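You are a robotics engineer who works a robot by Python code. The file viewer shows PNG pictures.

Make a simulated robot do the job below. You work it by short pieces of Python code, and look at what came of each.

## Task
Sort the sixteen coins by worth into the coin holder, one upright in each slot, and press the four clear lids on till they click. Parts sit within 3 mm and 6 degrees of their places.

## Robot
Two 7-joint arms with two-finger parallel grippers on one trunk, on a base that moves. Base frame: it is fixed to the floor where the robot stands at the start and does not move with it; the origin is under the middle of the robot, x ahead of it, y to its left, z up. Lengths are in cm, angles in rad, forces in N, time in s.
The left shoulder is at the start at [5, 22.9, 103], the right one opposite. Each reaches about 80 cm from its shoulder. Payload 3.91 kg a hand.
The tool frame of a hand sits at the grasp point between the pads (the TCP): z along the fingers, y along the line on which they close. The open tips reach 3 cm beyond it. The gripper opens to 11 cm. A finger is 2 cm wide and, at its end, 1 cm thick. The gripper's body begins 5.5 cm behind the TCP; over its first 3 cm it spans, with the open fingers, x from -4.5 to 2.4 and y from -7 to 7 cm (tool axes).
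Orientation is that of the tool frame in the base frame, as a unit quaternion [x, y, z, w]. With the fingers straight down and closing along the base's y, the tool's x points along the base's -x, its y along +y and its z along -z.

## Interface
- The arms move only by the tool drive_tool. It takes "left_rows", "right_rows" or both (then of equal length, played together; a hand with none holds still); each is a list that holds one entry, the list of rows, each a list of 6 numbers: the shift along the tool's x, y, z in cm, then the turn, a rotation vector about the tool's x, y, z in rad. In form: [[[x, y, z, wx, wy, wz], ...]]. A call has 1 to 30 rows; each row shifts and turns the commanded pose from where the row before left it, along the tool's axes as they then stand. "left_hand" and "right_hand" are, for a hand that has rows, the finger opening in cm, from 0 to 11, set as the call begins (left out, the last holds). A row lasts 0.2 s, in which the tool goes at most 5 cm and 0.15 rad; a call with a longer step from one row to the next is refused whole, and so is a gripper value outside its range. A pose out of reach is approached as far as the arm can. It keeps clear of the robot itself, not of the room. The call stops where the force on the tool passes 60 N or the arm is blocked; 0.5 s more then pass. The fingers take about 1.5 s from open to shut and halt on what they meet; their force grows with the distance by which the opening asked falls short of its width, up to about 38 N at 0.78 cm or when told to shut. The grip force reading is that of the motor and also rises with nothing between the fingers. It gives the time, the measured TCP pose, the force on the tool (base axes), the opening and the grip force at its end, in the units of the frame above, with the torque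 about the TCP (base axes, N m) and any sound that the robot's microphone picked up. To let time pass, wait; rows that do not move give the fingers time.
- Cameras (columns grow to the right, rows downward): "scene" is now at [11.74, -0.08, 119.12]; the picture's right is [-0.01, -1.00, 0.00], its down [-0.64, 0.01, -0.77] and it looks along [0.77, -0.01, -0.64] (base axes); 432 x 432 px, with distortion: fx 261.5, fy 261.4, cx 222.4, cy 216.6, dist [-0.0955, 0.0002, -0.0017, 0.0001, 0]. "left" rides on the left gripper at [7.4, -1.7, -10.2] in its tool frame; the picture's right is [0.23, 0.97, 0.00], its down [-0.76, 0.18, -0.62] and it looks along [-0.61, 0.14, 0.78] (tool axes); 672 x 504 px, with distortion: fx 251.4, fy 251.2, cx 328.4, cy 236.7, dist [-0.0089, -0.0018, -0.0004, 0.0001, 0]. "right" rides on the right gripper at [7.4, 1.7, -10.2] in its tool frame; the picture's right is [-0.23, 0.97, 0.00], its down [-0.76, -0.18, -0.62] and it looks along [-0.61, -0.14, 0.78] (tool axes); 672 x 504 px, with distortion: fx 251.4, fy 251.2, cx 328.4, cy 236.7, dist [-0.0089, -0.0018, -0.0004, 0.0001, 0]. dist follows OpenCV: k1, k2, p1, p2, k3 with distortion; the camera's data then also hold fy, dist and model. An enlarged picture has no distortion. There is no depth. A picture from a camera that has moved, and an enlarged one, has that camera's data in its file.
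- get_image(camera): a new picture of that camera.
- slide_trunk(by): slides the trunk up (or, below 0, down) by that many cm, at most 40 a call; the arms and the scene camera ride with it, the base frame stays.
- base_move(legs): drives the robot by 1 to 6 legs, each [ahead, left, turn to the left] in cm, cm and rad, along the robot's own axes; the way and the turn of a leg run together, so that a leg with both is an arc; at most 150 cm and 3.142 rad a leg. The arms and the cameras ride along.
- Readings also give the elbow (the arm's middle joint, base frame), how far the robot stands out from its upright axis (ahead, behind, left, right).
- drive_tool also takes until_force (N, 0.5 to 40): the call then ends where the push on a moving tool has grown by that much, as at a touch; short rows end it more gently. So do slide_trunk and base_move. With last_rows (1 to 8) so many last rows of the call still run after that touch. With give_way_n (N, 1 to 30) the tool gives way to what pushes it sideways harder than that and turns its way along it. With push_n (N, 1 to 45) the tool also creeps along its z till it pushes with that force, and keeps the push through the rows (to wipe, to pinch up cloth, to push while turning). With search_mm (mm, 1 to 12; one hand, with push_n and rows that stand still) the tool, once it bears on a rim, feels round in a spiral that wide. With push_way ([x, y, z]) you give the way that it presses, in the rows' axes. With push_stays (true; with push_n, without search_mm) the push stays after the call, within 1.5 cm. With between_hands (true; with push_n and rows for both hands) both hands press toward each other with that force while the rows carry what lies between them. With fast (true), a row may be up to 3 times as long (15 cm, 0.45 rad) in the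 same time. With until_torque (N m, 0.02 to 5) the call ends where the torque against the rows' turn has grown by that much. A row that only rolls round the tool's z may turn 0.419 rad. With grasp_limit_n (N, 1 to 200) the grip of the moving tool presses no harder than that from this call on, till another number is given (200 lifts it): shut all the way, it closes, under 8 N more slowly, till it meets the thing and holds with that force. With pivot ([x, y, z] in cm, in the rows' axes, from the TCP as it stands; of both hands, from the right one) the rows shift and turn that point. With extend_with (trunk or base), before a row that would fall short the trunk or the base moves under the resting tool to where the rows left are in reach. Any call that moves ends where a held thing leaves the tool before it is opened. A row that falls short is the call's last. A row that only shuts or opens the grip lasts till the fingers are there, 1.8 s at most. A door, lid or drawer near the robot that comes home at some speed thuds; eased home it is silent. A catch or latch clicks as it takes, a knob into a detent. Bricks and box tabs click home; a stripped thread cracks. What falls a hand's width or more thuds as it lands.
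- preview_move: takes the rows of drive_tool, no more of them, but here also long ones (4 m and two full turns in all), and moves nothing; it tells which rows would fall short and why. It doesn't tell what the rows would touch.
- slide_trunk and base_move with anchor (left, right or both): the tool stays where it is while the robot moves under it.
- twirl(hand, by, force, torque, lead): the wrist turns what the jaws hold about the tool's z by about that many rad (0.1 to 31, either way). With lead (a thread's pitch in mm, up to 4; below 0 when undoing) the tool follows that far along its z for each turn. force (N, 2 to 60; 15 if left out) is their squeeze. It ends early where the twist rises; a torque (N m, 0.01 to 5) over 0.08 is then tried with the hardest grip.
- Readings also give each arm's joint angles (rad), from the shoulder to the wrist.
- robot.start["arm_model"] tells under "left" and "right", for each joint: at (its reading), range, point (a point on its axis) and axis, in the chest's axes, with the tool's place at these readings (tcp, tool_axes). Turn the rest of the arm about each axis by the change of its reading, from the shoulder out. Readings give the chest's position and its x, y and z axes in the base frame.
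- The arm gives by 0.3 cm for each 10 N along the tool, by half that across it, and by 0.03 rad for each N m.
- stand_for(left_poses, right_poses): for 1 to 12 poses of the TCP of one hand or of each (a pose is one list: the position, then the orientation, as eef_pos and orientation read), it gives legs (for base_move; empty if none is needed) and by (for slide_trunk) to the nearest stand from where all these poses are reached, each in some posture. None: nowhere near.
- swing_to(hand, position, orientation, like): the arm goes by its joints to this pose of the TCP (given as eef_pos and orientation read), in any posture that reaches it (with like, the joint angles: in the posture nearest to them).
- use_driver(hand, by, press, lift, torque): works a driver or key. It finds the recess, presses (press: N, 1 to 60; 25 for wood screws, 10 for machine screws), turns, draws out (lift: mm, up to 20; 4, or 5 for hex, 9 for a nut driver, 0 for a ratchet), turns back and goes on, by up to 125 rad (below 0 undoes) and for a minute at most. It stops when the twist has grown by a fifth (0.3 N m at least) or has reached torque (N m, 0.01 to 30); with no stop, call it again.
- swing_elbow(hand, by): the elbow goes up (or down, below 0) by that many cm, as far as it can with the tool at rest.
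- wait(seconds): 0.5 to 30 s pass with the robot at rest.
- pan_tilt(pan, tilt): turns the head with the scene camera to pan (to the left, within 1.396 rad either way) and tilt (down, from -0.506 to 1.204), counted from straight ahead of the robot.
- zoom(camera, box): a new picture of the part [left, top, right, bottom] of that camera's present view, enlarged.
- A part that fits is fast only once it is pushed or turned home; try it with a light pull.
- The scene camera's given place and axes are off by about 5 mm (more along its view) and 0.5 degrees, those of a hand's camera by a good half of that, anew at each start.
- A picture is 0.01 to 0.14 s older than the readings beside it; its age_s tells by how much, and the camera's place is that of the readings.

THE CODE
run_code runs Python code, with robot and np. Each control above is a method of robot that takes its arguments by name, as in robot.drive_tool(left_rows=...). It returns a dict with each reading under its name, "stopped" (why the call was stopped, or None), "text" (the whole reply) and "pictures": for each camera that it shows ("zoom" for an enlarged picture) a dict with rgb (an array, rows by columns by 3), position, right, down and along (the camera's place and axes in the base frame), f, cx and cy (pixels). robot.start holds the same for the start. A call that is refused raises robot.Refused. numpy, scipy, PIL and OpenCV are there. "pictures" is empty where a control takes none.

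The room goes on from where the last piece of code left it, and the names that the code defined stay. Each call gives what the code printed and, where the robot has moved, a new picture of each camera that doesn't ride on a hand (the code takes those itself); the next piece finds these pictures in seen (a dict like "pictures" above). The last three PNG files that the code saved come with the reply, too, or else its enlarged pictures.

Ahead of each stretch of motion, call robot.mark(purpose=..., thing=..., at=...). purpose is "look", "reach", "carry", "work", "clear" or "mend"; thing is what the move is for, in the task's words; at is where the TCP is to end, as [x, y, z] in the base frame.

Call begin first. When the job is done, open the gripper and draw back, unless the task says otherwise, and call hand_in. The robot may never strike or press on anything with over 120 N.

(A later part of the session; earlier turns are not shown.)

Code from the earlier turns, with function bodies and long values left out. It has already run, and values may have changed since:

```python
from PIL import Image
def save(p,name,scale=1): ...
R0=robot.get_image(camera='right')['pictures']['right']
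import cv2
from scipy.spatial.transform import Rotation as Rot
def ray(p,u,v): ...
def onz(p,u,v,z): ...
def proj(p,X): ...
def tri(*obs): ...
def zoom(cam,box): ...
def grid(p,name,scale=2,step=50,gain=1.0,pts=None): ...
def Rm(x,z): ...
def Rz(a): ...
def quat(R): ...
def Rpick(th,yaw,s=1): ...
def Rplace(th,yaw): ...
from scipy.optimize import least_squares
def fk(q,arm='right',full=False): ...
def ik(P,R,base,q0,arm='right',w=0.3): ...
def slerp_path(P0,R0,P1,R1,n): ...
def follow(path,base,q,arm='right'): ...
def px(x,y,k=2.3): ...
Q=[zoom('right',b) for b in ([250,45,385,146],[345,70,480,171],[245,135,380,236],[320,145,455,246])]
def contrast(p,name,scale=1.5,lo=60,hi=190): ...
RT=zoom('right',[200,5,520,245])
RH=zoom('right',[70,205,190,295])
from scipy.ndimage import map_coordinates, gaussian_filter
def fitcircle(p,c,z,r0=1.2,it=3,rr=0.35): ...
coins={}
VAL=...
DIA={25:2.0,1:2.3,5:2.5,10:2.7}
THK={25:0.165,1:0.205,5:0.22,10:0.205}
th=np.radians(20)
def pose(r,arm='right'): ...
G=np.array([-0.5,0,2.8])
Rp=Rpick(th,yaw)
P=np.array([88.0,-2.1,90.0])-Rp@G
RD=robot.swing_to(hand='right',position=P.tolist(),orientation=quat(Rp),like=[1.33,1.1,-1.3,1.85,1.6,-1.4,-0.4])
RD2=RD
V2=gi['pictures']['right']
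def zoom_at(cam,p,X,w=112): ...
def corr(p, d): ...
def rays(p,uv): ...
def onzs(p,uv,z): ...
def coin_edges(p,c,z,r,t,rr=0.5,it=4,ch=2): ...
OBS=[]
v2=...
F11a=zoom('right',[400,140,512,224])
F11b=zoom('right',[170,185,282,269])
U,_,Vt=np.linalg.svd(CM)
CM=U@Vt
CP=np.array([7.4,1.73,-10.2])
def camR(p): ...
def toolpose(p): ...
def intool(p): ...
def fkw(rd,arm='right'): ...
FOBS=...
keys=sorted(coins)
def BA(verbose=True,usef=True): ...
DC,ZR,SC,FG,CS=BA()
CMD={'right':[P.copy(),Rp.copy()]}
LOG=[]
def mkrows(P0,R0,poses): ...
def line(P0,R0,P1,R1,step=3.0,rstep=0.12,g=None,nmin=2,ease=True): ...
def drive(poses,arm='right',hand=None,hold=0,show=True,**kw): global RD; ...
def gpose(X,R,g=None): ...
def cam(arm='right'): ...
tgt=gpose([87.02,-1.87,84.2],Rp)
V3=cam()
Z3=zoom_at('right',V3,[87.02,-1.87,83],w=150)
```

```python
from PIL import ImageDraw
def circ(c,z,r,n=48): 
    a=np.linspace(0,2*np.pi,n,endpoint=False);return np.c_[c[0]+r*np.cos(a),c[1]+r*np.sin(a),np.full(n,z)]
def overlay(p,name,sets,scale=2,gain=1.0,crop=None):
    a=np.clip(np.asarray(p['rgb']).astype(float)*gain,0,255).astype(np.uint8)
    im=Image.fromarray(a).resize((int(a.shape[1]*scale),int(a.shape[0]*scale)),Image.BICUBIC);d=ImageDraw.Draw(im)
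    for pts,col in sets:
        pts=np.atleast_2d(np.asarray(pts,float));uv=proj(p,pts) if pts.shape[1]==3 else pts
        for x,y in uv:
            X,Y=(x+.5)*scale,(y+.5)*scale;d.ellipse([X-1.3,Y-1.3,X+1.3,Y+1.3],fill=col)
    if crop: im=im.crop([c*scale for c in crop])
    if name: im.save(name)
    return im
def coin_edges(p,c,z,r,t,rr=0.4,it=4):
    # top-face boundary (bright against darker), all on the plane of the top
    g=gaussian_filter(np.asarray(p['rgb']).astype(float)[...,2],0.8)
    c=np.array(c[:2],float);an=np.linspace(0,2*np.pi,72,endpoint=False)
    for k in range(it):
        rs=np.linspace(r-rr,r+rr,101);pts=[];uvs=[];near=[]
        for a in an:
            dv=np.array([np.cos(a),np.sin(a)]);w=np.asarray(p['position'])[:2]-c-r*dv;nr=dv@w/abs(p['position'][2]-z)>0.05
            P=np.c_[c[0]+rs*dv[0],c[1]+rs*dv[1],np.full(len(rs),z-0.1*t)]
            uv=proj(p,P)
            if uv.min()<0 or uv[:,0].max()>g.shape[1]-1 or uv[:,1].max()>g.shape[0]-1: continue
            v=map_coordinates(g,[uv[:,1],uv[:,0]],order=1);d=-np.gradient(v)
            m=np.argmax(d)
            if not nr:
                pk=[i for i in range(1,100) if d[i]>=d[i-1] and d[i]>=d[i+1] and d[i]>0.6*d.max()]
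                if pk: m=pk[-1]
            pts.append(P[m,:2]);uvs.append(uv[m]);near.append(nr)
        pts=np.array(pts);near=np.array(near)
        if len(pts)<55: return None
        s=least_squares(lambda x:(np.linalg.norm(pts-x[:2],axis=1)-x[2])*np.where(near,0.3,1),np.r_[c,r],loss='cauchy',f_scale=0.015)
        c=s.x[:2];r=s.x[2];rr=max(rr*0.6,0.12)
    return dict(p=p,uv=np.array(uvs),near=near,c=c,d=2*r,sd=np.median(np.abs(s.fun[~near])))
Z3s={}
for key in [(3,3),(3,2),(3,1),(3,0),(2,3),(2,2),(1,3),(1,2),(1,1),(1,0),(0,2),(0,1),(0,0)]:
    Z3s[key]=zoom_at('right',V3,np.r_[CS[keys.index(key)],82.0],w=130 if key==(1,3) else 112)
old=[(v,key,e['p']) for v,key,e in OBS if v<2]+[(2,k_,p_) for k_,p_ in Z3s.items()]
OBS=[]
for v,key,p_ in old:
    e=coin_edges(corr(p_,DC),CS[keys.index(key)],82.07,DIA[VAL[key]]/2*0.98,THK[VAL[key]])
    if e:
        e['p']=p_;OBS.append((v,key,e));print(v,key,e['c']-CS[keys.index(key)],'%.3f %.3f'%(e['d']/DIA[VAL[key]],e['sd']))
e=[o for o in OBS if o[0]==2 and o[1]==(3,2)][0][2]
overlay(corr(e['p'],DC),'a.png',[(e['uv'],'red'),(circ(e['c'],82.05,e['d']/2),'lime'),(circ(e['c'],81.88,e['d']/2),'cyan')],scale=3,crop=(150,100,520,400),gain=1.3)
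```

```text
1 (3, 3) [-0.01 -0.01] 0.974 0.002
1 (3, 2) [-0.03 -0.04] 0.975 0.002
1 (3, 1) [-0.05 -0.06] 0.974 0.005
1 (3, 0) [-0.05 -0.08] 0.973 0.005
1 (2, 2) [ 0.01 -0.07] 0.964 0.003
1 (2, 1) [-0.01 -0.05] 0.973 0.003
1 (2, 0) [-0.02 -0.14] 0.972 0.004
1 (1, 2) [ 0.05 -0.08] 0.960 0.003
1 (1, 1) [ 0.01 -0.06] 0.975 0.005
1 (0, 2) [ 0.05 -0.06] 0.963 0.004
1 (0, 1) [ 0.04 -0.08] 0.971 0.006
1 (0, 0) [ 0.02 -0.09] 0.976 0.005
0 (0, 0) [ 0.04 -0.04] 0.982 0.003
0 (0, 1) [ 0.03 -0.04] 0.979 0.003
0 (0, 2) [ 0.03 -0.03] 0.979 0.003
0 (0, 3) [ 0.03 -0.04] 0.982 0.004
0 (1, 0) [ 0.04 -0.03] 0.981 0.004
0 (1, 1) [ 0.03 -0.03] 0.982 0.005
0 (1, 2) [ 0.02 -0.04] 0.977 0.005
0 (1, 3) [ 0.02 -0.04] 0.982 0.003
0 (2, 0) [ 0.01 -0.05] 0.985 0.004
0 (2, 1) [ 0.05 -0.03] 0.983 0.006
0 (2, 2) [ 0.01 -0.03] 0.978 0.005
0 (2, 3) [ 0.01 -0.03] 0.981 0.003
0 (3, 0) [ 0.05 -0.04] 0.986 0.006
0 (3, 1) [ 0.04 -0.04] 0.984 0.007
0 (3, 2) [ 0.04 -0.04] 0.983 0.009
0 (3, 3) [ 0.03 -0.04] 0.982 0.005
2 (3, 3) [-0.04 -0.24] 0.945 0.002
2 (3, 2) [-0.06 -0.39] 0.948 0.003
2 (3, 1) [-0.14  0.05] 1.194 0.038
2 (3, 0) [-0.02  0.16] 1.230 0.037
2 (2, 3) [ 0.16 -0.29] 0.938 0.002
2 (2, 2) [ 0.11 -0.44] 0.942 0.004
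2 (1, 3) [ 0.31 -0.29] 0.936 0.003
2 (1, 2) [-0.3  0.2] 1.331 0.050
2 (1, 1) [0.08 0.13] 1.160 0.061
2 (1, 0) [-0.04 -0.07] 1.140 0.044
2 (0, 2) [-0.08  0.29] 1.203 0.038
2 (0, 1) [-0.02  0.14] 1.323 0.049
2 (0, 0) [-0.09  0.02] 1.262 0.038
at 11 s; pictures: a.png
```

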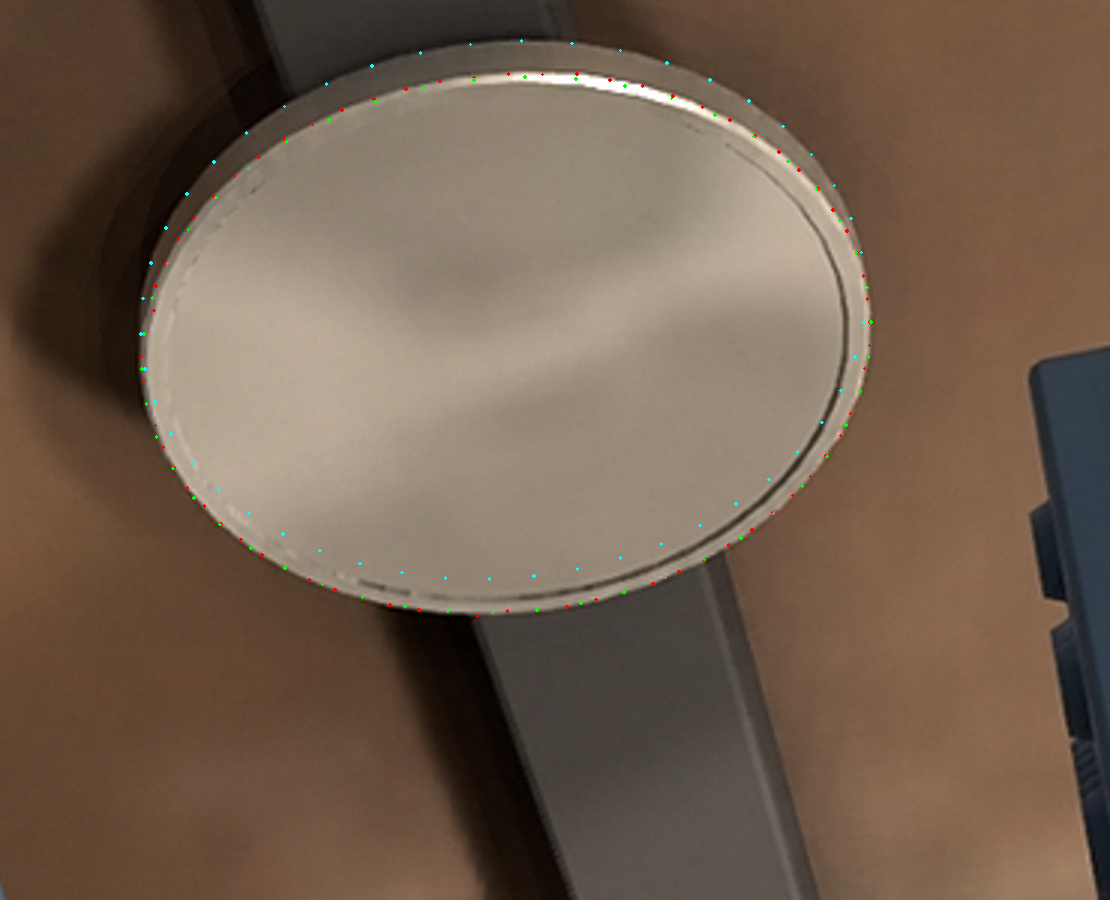

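```python
FOBS=FOBS[:4]+[(intool(Z3),px(808,323,1.8),(1,3.57/2)),(intool(Z3),px(301,431,1.8),(1,-3.57/2)),(intool(Z3),px(377,661,1.8),(-1,-3.57/2))]
def BA(verbose=True,usef=True):
    nv=max(o[0] for o in OBS)+1
    def unpack(x): return x[:6],x[6],x[7],x[8:11],x[11:43].reshape(16,2),x[43:].reshape(nv,6)
    def f(x):
        d,zr,sc,fg,cs,dv=unpack(x);res=[d[:3]/0.3,d[3:]/0.005,(fg-[1,3,0.05])/0.06,[(sc-1)/0.02],(dv[:,:3]/0.07).ravel(),(dv[:,3:]/0.0015).ravel()]
        for v,key,e in OBS:
            p=corr(e['p'],d+dv[v]);t=THK[VAL[key]]
            X=onzs(p,e['uv'],zr+0.9*t)
            rr=np.linalg.norm(X[:,:2]-cs[keys.index(key)],axis=1)-sc*DIA[VAL[key]]/2
            rr=0.01*np.sign(rr)*np.sqrt(2*(np.sqrt(1+(rr/0.01)**2)-1))
            res.append(rr/np.where(e['near'],0.08,0.03))
        if usef:
          for p,uv,(sx,y) in FOBS:
            res.append((proj(corr(p,d),[sx*fg[0],y+np.sign(y)*fg[2],fg[1]])[0]-uv)/2)
        return np.concatenate(res)
    x0=np.r_[DC,ZR,1,1,3,0.05,CS.ravel(),np.zeros(nv*6)]
    s=least_squares(f,x0,x_scale='jac');sd=np.sqrt(np.diag(np.linalg.inv(s.jac.T@s.jac)))
    d,zr,sc,fg,cs,dv=unpack(s.x)
    if verbose:
        print('d',d[:3].round(3).tolist(),(d[3:]*1000).round(1),'sd',sd[:3].round(3).tolist(),(sd[3:6]*1000).round(1));print('rail z %.3f +- %.3f scale %.4f'%(zr,sd[6],sc),fg,'cost',s.cost)
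        print((dv*[10,10,10,1000,1000,1000]).round(2));print(cs.reshape(4,8))
    return d,zr,sc,fg,cs,dv
OBS=[o for o in OBS if o[2]['sd']<0.015]
DC,ZR,SC,FG,CS,DV=BA()
OBS=[]
for v,key,p_ in old:
    e=coin_edges(corr(p_,DC+DV[v]),CS[keys.index(key)],ZR+THK[VAL[key]],DIA[VAL[key]]/2,THK[VAL[key]],rr=0.2)
    if e and e['sd']<0.012: e['p']=p_;OBS.append((v,key,e))
print(len(OBS))
BA(usef=False)
DC,ZR,SC,FG,CS,DV=BA()
for p,uv,(sx,y) in FOBS: print((proj(corr(p,DC),[sx*FG[0],y+np.sign(y)*FG[2],FG[1]])[0]-uv))
```

```text
d [0.059, 0.049, -0.063] [-0.2  2.3 -2.9] sd [0.03, 0.041, 0.077] [1.1 1.9 1.3]
rail z 81.559 +- 0.099 scale 0.9935 [0.99 3.   0.1 ] cost 75.50449720682728
[[ 0.41 -0.6   0.2   0.7   0.9  -0.94]
 [-0.64 -0.8   0.22 -1.08 -0.68  0.27]
 [ 0.18  1.17 -0.69  0.55 -0.09  0.76]]
[[73.41  9.74 72.91  5.11 71.96  0.49 71.93 -5.28]
 [78.36  9.14 77.76  4.28 77.17 -0.51 76.53 -5.79]
 [83.25  8.1  82.69  3.5  82.05 -1.7  81.45 -6.6 ]
 [88.22  7.57 87.69  3.41 87.05 -1.91 86.43 -6.97]]
41
d [0.073, -0.121, -0.2] [ 0.6 -0.3 -1.5] sd [0.13, 0.254, 0.222] [1.  3.2 2.5]
rail z 81.356 +- 0.327 scale 1.0002 [1.   3.   0.05] cost 92.43248548605204
[[ 0.22 -0.32  0.21 -0.13  0.77 -0.72]
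 [-0.65 -0.84  0.2  -1.63 -0.01  0.48]
 [ 0.47  1.09 -0.53  1.81 -0.78  0.1 ]]
[[73.29  9.74 72.78  5.08 71.8   0.43 71.76 -5.38]
 [78.27  9.13 77.66  4.23 77.05 -0.59 76.38 -5.9 ]
 [83.2   8.06 82.62  3.43 81.96 -1.8  81.34 -6.73]
 [88.19  7.51 87.66  3.33 87.   -2.03 86.36 -7.13]]
d [0.068, 0.061, -0.061] [ 0.6  1.8 -3.1] sd [0.029, 0.041, 0.077] [1.  1.8 1.2]
rail z 81.567 +- 0.098 scale 0.9927 [0.99 3.   0.1 ] cost 101.02742896201855
[[ 0.43 -0.66  0.26  0.15  0.82 -0.91]
 [-0.76 -0.93  0.21 -1.67 -0.01  0.67]
 [ 0.3   1.37 -0.75  1.77 -0.73  0.33]]
[[73.41  9.73 72.91  5.1  71.96  0.48 71.93 -5.29]
 [78.36  9.13 77.76  4.27 77.17 -0.52 76.52 -5.79]
 [83.25  8.08 82.68  3.49 82.05 -1.71 81.44 -6.6 ]
 [88.21  7.55 87.69  3.4  87.04 -1.92 86.42 -6.98]]
[-0.26 -0.  ]
[-0.14  1.28]
[-0.62  0.77]
[1.18 3.23]
[0.55 0.05]
[-0.82 -0.31]
[ 0.28 -6.51]
at 11 s; pictures: none, as the robot has not moved
```

```python
ZE=zoom('right',[235,5,347,89]);grid(ZE,'a.png',1.8,gain=2.2)
ZE2=zoom('right',[420,160,532,244]);grid(ZE2,'b.png',1.8,gain=1.8)
Pt,Rt=toolpose(corr(V3,DV[2]));print('true tool - cmd',Pt-CMD['right'][0],Rot.from_matrix(Rt@CMD['right'][1].T).as_rotvec()*1000)
print('g world',Pt+Rt@G,'coin',CS[keys.index((3,2))],ZR+0.1)
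```

```text
true tool - cmd [ 0.03 -0.07  0.12] [-3.84 -1.01 -0.18]
g world [87.05 -1.95 84.31] coin [87.04 -1.92] 81.6669285982617
at 11 s; pictures: a.png, b.png
```

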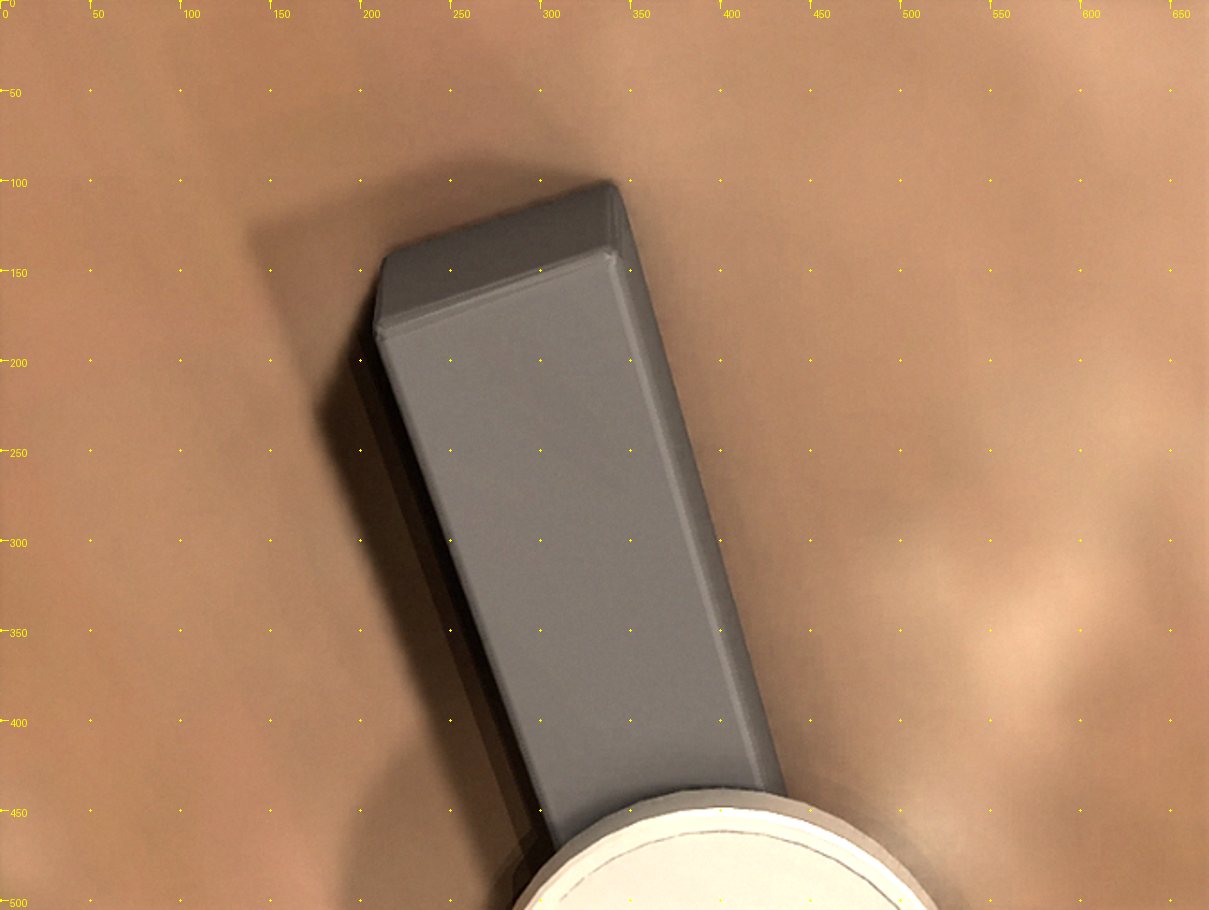

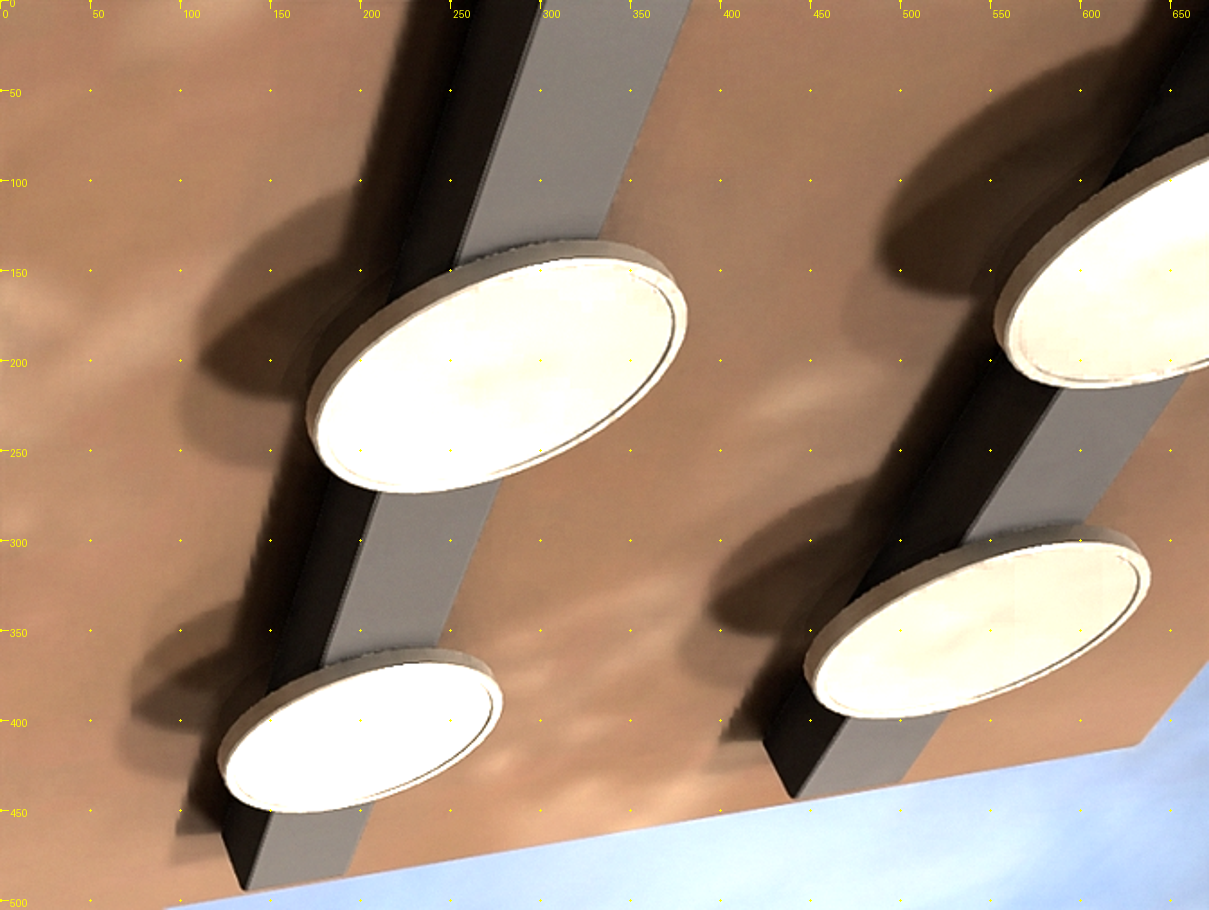

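```python
def vheight(p,top,bot,z):
    b=onz(p,*top,z);o,r=ray(p,*bot);t=((b-o)[:2]@r[:2])/(r[:2]@r[:2]);return b,z-(o+t*r)[2]
d3=DC+DV[2]
for p,t_,b_ in ((ZE,(615,254),(616,179)),(ZE,(371,330),(384,256)),(ZE2,(794,801),(761,740)),(ZE2,(245,893),(221,833))):
    print(vheight(corr(p,d3),px(*t_,1.8),px(*b_,1.8),ZR))
RTc=corr(RT,DC+DV[0])
cs_=[onz(RTc,*px(*uv,1.8),ZR-0.6) for uv in ((208,37),(1034,310),(730,879),(167,760))]
print(np.array(cs_))
for a,b in ((0,1),(3,2)): d_=cs_[b]-cs_[a];print(np.arctan2(d_[1],d_[0])-np.pi/2,np.linalg.norm(d_))
RHc=corr(RH,DC+DV[0])
for z in (83.0,83.5):
  for n,(x,y) in dict(b1=(250,520),b2=(490,565),b3=(597,855),b4=(383,824),r1=(670,595),r2=(895,630)).items(): print(z,n,onz(RHc,*px(x,y,1.8),z))
print(vheight(RHc,px(490,565,1.8),px(546,511,1.8),83.3),vheight(RHc,px(105,252,1.8),px(192,182,1.8),82.1))
```

```text
(array([85.58, -9.87, 81.57]), np.float64(0.7251901593746624))
(array([ 86.54, -10.  ,  81.57]), np.float64(0.7103525002709574))
(array([74.25, 12.51, 81.57]), np.float64(0.702430439646534))
(array([79.19, 11.91, 81.57]), np.float64(0.693931951485439))
[[ 67.58  -9.11  80.97]
 [ 70.45  14.38  80.97]
 [ 92.11  11.79  80.97]
 [ 89.22 -11.81  80.97]]
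-0.12184155233284244 23.670612377758573
-0.12194581533865945 23.775856141695723
83.0 b1 [100.96 -36.04  83.  ]
83.0 b2 [101.53 -32.54  83.  ]
83.0 b3 [109.14 -33.48  83.  ]
83.0 b4 [108.74 -37.04  83.  ]
83.0 r1 [101.87 -29.82  83.  ]
83.0 r2 [102.25 -26.31  83.  ]
83.5 b1 [100.42 -35.46  83.5 ]
83.5 b2 [100.97 -32.02  83.5 ]
83.5 b3 [108.46 -32.95  83.5 ]
83.5 b4 [108.06 -36.45  83.5 ]
83.5 r1 [101.31 -29.35  83.5 ]
83.5 r2 [101.68 -25.9   83.5 ]
(array([101.2 , -32.23,  83.3 ]), np.float64(1.3446035121985602)) (array([ 96.22, -36.75,  82.1 ]), np.float64(1.82413604345885))
at 11 s; pictures: none, as the robot has not moved
```

```python
G=np.array([-0.48,0,2.76]);YT=-0.122
Rp=Rpick(th,YT)
tgt=gpose([87.01,-1.85,81.58],Rp)
robot.mark(purpose='reach',thing='10 peso coin',at=tgt[0].tolist())
drive(line(*CMD['right'],*tgt,step=0.5),until_force=4)
V4=cam();print(toolpose(V4)[0]-CMD['right'][0])
GB=[328-56,205-42,328+56,205+42]
Z4=zoom('right',GB)
print(proj(intool(V4),G))
e=coin_edges(corr(Z4,DC),[87.04,-1.92],ZR+0.2,1.35,0.2,rr=0.3);print(e['c'],e['d']/2.7,e['sd'])
overlay(corr(Z4,DC),'a.png',[(e['uv'],'red')],scale=1.8,gain=1.5)
```

```text
t 12.5 stop None | pos [87.07 -3.19 84.19] err [0.23 0.04 0.18] fkerr [0.19 0.07 0.24] rot [-4.  2.  0.] F [-0.1, 0.7, 0.2] gap 3.57 0.1
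   ["right joints allow a turn about the tool's z of: [3.316, -2.618]"]
[0.08 0.02 0.11]
[[330.19 207.34]]
[87.06 -2.03] 0.9834382192083894 0.0027454867737175537
at 13 s; pictures: scene, a.png
```

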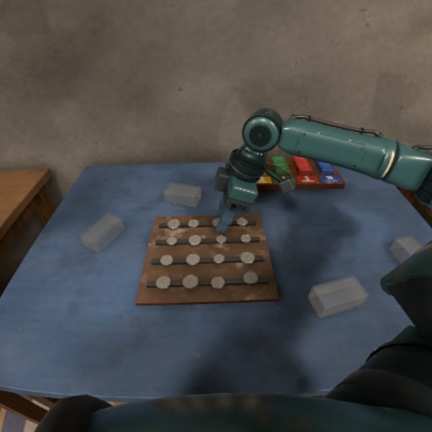

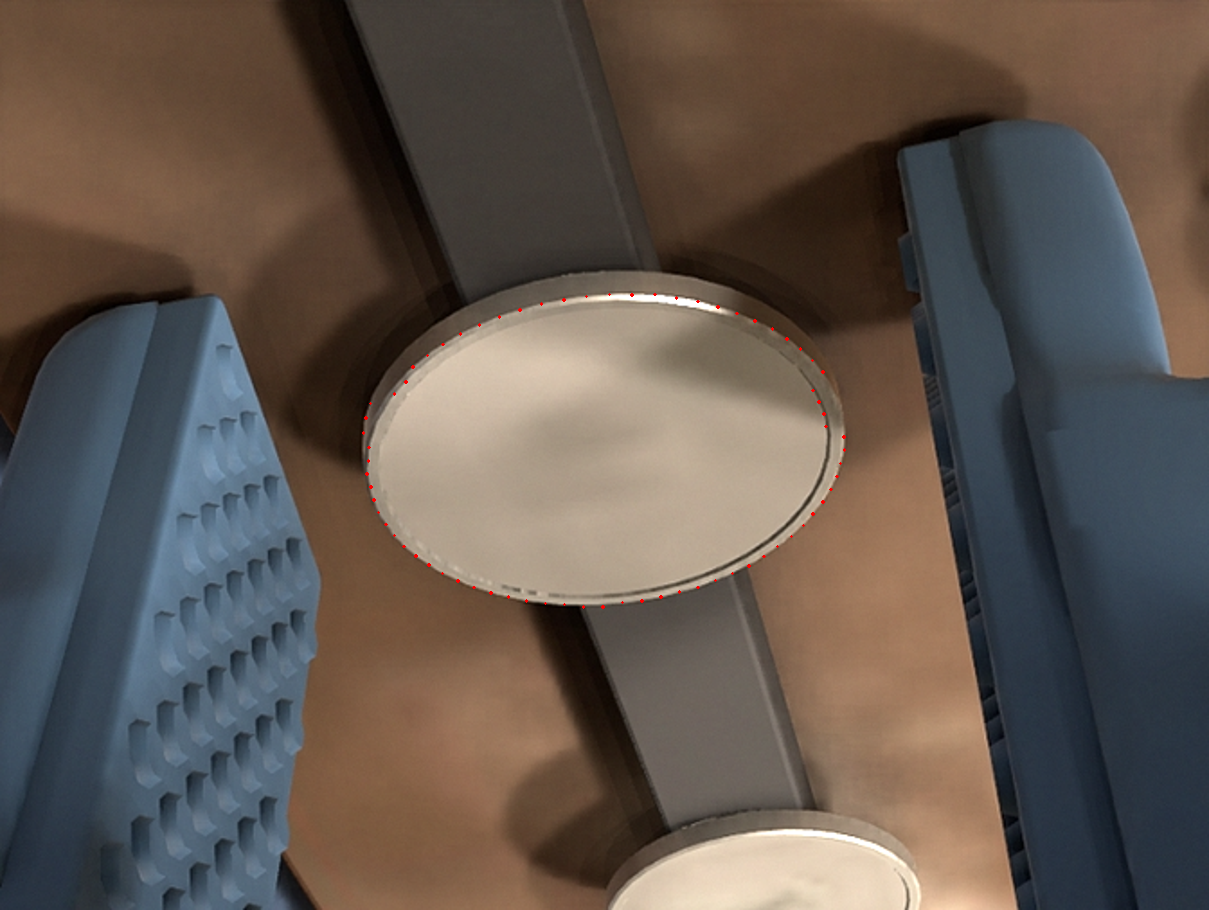

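```python
TAKEN=set()
def see_coins(V,nmax=7,skip=()):
    Vc=corr(V,DC);out=[]
    cand=[]
    for key in keys:
        if key in TAKEN or key in skip: continue
        X=np.r_[CS[keys.index(key)],ZR+0.2]
        if (X-Vc['position'])@Vc['along']<3: continue
        uv=proj(Vc,circ(X,X[2],DIA[VAL[key]]/2+0.3,12))
        if uv.min()<2 or uv[:,0].max()>669 or uv[:,1].max()>235: continue
        cand.append((np.linalg.norm(X-Vc['position']),key,X,max(112,1.3*np.ptp(uv[:,0]),1.7*np.ptp(uv[:,1]))))
    for _,key,X,w in sorted(cand,key=lambda c:c[0])[:nmax]:
        zz=zoom_at('right',Vc,X,w=w)
        e=coin_edges(corr(zz,DC),X,ZR+THK[VAL[key]],DIA[VAL[key]]/2*SC,THK[VAL[key]],rr=0.35)
        if e and e['sd']<0.008 and abs(e['d']/DIA[VAL[key]]-SC)<0.035: e['p']=zz;out.append((key,e))
    return out
def locate(V,obs):
    def f(x):
        res=[x[:3]/0.1,x[3:]/0.0015]
        for key,e in obs:
            X=onzs(corr(e['p'],DC+x),e['uv'],ZR+0.9*THK[VAL[key]])
            rr=np.linalg.norm(X[:,:2]-CS[keys.index(key)],axis=1)-SC*DIA[VAL[key]]/2
            rr=0.01*np.sign(rr)*np.sqrt(2*(np.sqrt(1+(rr/0.01)**2)-1))
            res.append(rr/np.where(e['near'],0.08,0.03))
        return np.concatenate(res)
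    s=least_squares(f,np.zeros(6),x_scale='jac')
    return s.x,toolpose(corr(V,s.x))
ob=see_coins(V4);print([k_ for k_,e in ob])
OBS+=[(3,k_,e) for k_,e in ob]
DC,ZR,SC,FG,CS,DV=BA()
x_,(Pt,Rt)=locate(V4,ob);print(x_*[10,10,10,1e3,1e3,1e3]);print('true-cmd',Pt-CMD['right'][0],Rot.from_matrix(Rt@CMD['right'][1].T).as_rotvec()*1000)
print('coin in tool',Rt.T@(np.r_[CS[keys.index((3,2))],ZR+0.1]-Pt),'corner above tray',(Pt+Rt@[1,0,3])[2]-(ZR-0.7))
```

```text
[(3, 3), (2, 3), (1, 3), (2, 2), (3, 2), (1, 2), (0, 2)]
d [0.071, 0.064, -0.066] [ 0.7  1.6 -3.3] sd [0.029, 0.04, 0.076] [0.9 1.8 1.2]
rail z 81.526 +- 0.086 scale 0.9935 [0.99 3.   0.1 ] cost 123.68345912036843
[[ 0.52 -0.72  0.28  0.04  0.82 -0.69]
 [-0.98 -1.08  0.3  -1.66  0.01  0.89]
 [ 0.06  1.14 -0.62  1.75 -0.64  0.57]
 [ 0.39  0.41 -0.3   0.16 -0.1  -0.79]]
[[73.41  9.75 72.92  5.11 71.96  0.49 71.93 -5.29]
 [78.37  9.15 77.77  4.29 77.18 -0.52 76.53 -5.79]
 [83.27  8.1  82.7   3.5  82.06 -1.7  81.46 -6.61]
 [88.23  7.57 87.71  3.41 87.06 -1.92 86.44 -6.98]]
[ 0.39  0.41 -0.3   0.19 -0.14 -0.81]
true-cmd [0.04 0.03 0.16] [-4.15  0.34  0.65]
coin in tool [-0.36 -0.02  2.83] corner above tray 0.17923911479110188
at 13 s; pictures: 083_zoom.png, 084_zoom.png, 085_zoom.png
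```

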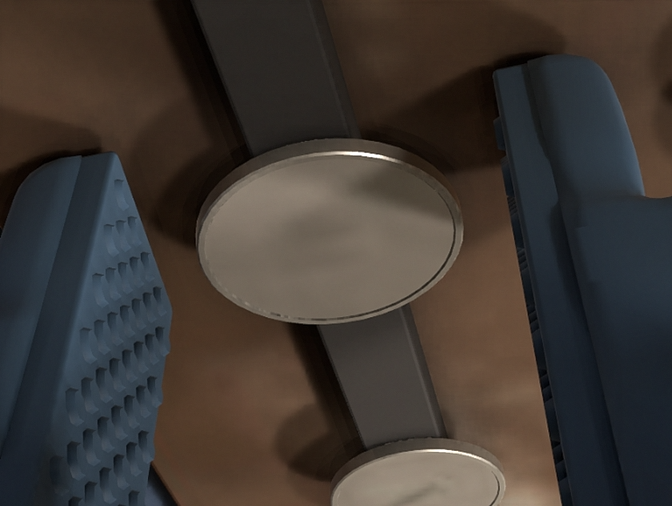

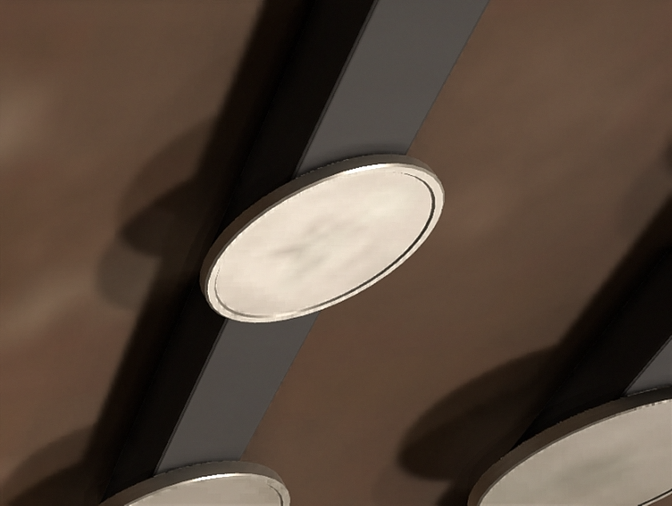

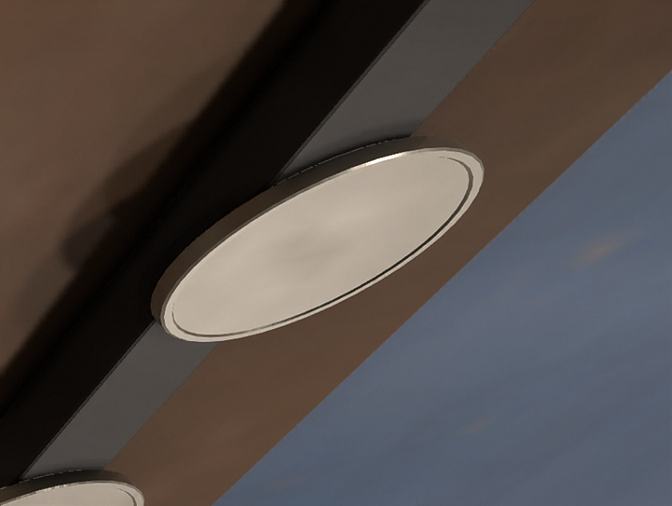

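```python
P0,R0_=CMD['right']
drive([(P0+[0,0,-0.13],R0_)])
V5=cam();ob=see_coins(V5);x_,(Pt,Rt)=locate(V5,ob);print('true-cmd',Pt-CMD['right'][0],Rot.from_matrix(Rt@CMD['right'][1].T).as_rotvec()*1000)
print('coin in tool',Rt.T@(np.r_[CS[keys.index((3,2))],ZR+0.1]-Pt),'corner above tray',(Pt+Rt@[1,0,3])[2]-(ZR-0.7))
drive([],hand=0,hold=1,grasp_limit_n=10)
Z5=zoom('right',GB);grid(Z5,'a.png',1.8,gain=1.5)
```

```text
t 12.9 stop None | pos [86.83 -3.15 84.06] err [-0.01  0.08  0.18] fkerr [0.12 0.15 0.14] rot [-4.  2.  0.] F [-0.4, -0.8, 0.8] gap 3.57 0.2
   ["right joints allow a turn about the tool's z of: [3.316, -2.618]"]
true-cmd [0.04 0.1  0.2 ] [-3.94  0.22  0.3 ]
coin in tool [-0.32 -0.04  2.73] corner above tray 0.0935968836099903
t 14.1 stop None | pos [86.82 -3.14 84.05] err [-0.02  0.09  0.17] fkerr [0.12 0.15 0.14] rot [-4.  2.  0.] F [0.8, 0.2, -0.7] gap 2.59 8.2
   ["right joints allow a turn about the tool's z of: [3.316, -2.618]"]
at 14 s; pictures: scene, a.png
```

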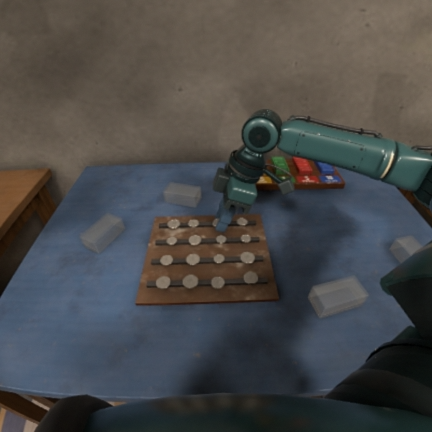

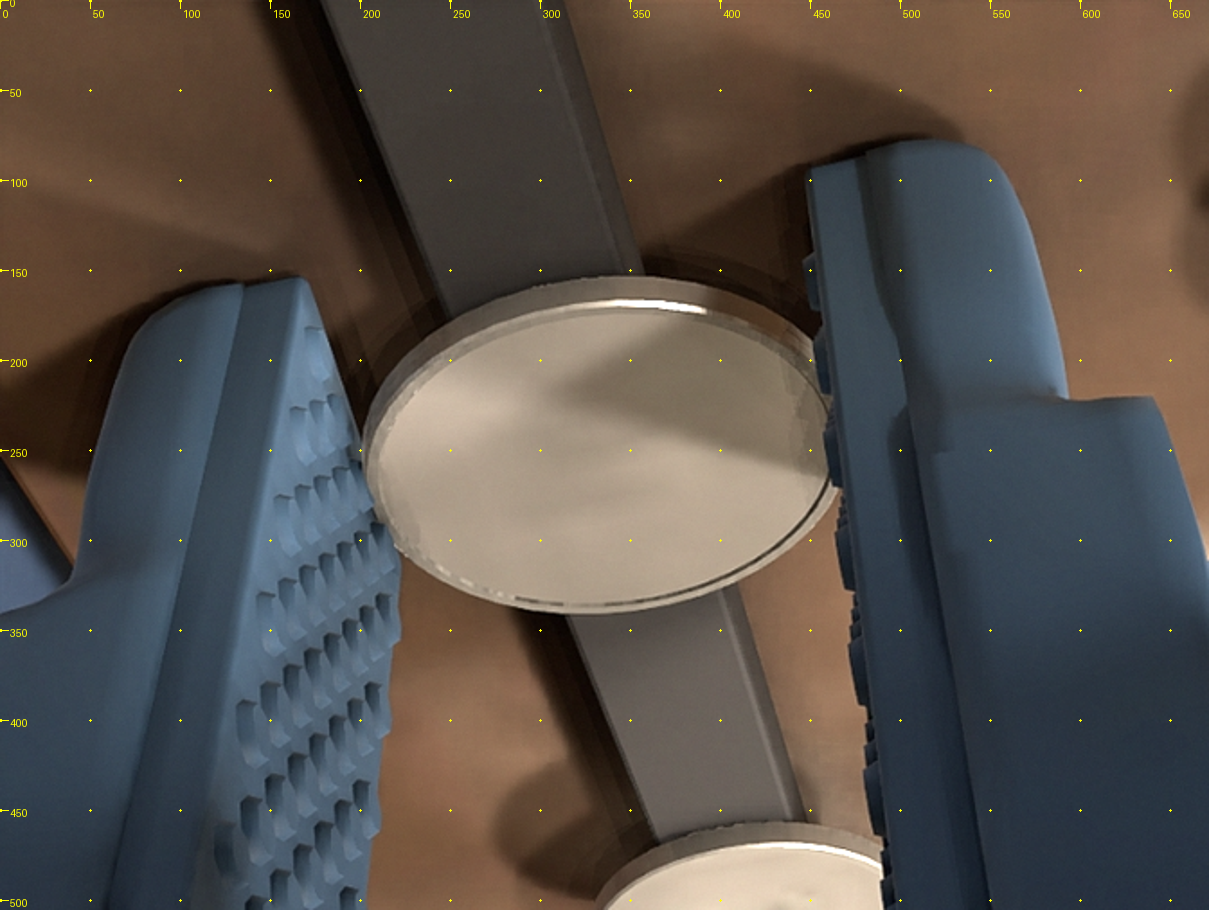

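```python
TAKEN.add((3,2))
def smooth(s): return s*s*(3-2*s)
def arc(P0,R0,P1,R1,up0=3.0,up1=2.0,n=None,g=None,d0=(0,0,1),d1=(0,0,1),lead=0.08,tail=0.05,vmax=3.6,wmax=0.14):
    # Bezier path of the grip point that leaves along d0 and arrives from d1; the turn runs in between
    g=G if g is None else g
    A=P0+R0@g;B=P1+R1@g;rv=Rot.from_matrix(R0.T@R1).as_rotvec()
    a=A+np.array(d0)*up0;b=B+np.array(d1)*up1
    u=np.linspace(0,1,400)[:,None]
    pts=(1-u)**5*A+5*(1-u)**4*u*(A+(a-A)*0.8)+10*(1-u)**3*u**2*(a+(a-A)*0.5+0.1*(b-a))+10*(1-u)**2*u**3*(b+(b-B)*0.5+0.1*(a-b))+5*(1-u)*u**4*(B+(b-B)*0.8)+u**5*B
    s=np.clip((u[:,0]-lead)/(1-lead-tail),0,1);s=0.5*s+0.5*smooth(s)
    Rs=[R0@Rot.from_rotvec(rv*k_).as_matrix() for k_ in s];Ps=np.array([p-R@g for p,R in zip(pts,Rs)])
    c=np.maximum(np.linalg.norm(np.diff(Ps,axis=0),axis=1)/vmax,np.diff(s)*np.linalg.norm(rv)/wmax)
    L=np.r_[0,np.cumsum(c)];tot=L[-1]
    m=int(np.ceil(tot-1.6));w=np.r_[0.3,0.65,np.ones(max(m,0)),0.55,0.2]
    idx=np.searchsorted(L,np.cumsum(w)/w.sum()*tot-1e-9).clip(0,399)
    out=[(Ps[i],Rs[i]) for i in idx];out[-1]=(P1.copy(),R1.copy())
    return out
HULL=np.array([[x,y,z] for x in(-4.5,2.4) for y in(-7,7) for z in(-5.5,-8.5)]+[[x,y,-12] for x in(-5,3) for y in(-7,7)]+[[9.5,1.7,-8.5],[9.5,1.7,-12]])
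def check(path): return len(path),min((P+HULL@R.T)[:,2].min() for P,R in path).round(1)
YH=-0.125
Rq=Rplace(th,YH)
tgt=gpose([106.5,-34.5,88.0],Rq)
path=arc(*CMD['right'],*tgt,up0=6,up1=1.5);print(check(path));print(np.array([P+R@G for P,R in path]))
print(robot.preview_move(right_rows=[mkrows(*CMD['right'],path)])['text'])
```

```text
(18, np.float64(87.0))
[[ 87.06  -1.93  82.52]
 [ 87.48  -2.63  84.26]
 [ 88.45  -4.26  85.8 ]
 [ 89.65  -6.28  86.86]
 [ 91.01  -8.55  87.63]
 [ 92.44 -10.95  88.21]
 [ 93.94 -13.45  88.65]
 [ 95.52 -16.1   88.99]
 [ 97.14 -18.82  89.23]
 [ 98.66 -21.37  89.36]
 [100.22 -23.97  89.43]
 [101.66 -26.39  89.42]
 [103.02 -28.67  89.35]
 [104.28 -30.79  89.19]
 [105.33 -32.55  88.96]
 [106.11 -33.85  88.63]
 [106.41 -34.34  88.35]
 [106.5  -34.5   88.  ]]
every row is in reach
at 14 s; pictures: scene
```

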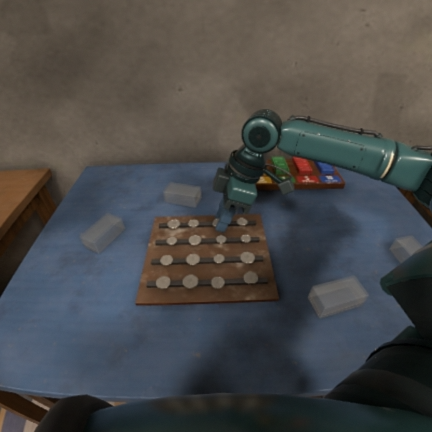

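```python
robot.mark(purpose='carry',thing='10 peso coin',at=tgt[0].tolist())
drive(path);print(RD['right_joint angles'],RD['right_elbow'])
V6=cam();print(toolpose(V6)[0]-CMD['right'][0]);grid(V6,'a.png',1.5)
Z6=zoom('right',GB);grid(Z6,'b.png',1.8,gain=1.5)
```

```text
t 18.2 stop None | pos [104.11 -34.06  89.36] err [ 0.02  0.14 -0.04] fkerr [ 0.03  0.03 -0.08] rot [-6. -3.  1.] F [-0.1, 0.2, 0.1] gap 2.59 8.7
   ["right joints allow a turn about the tool's z of: [4.538, -1.222]"]
[1.206, 1.583, -1.435, 1.721, 0.257, -0.611, -1.679] [59.76, -44.34, 102.65]
[-0.14  0.04 -0.09]
at 18 s; pictures: scene, a.png, b.png
```

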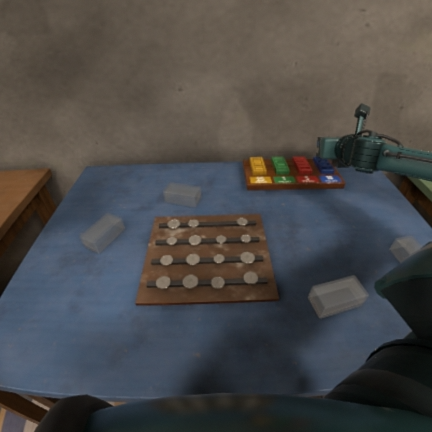

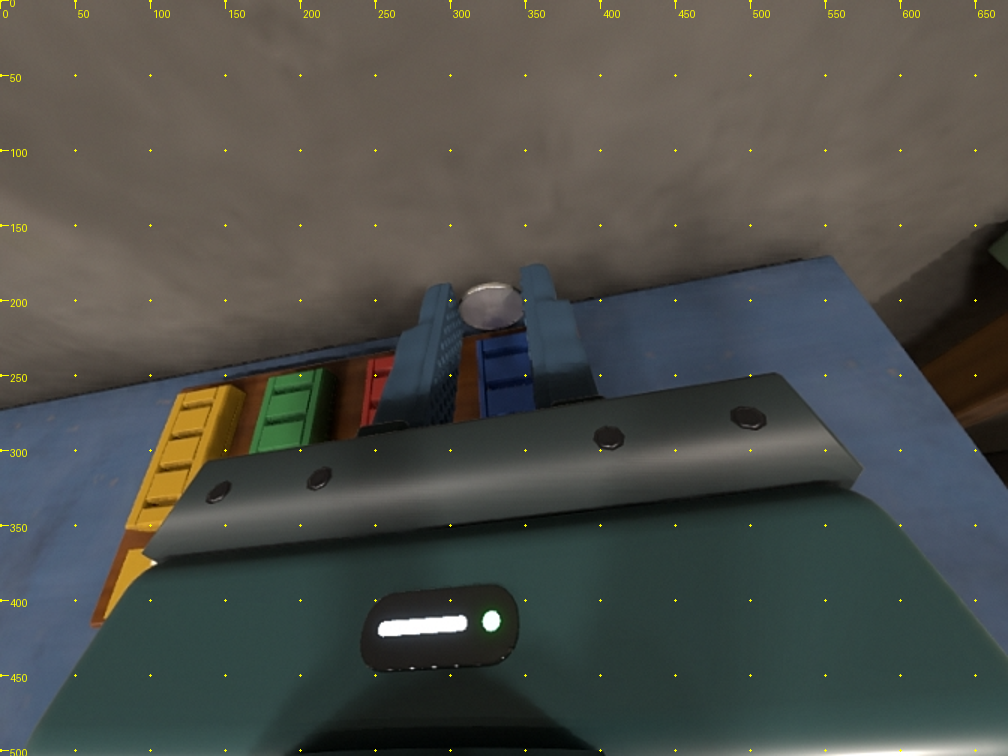

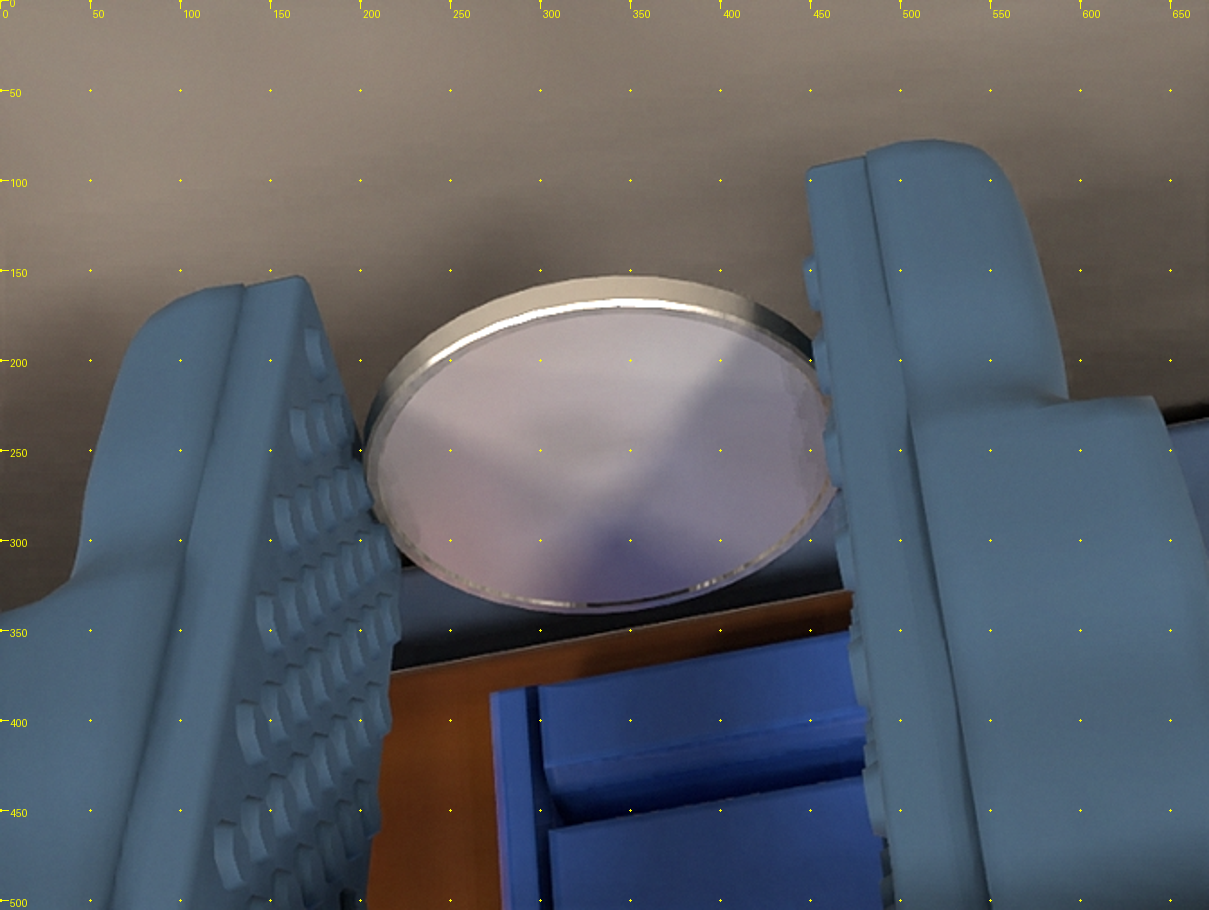

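```python
H6b=zoom('right',[280,205,392,289]);grid(H6b,'a.png',2,gain=2)
H6g=zoom('right',[150,230,262,314]);grid(H6g,'b.png',2,gain=1.8)
H6y=zoom('right',[40,245,200,365]);grid(H6y,'c.png',2,gain=1.3)
```

```text
at 18 s; pictures: a.png, b.png, c.png
```

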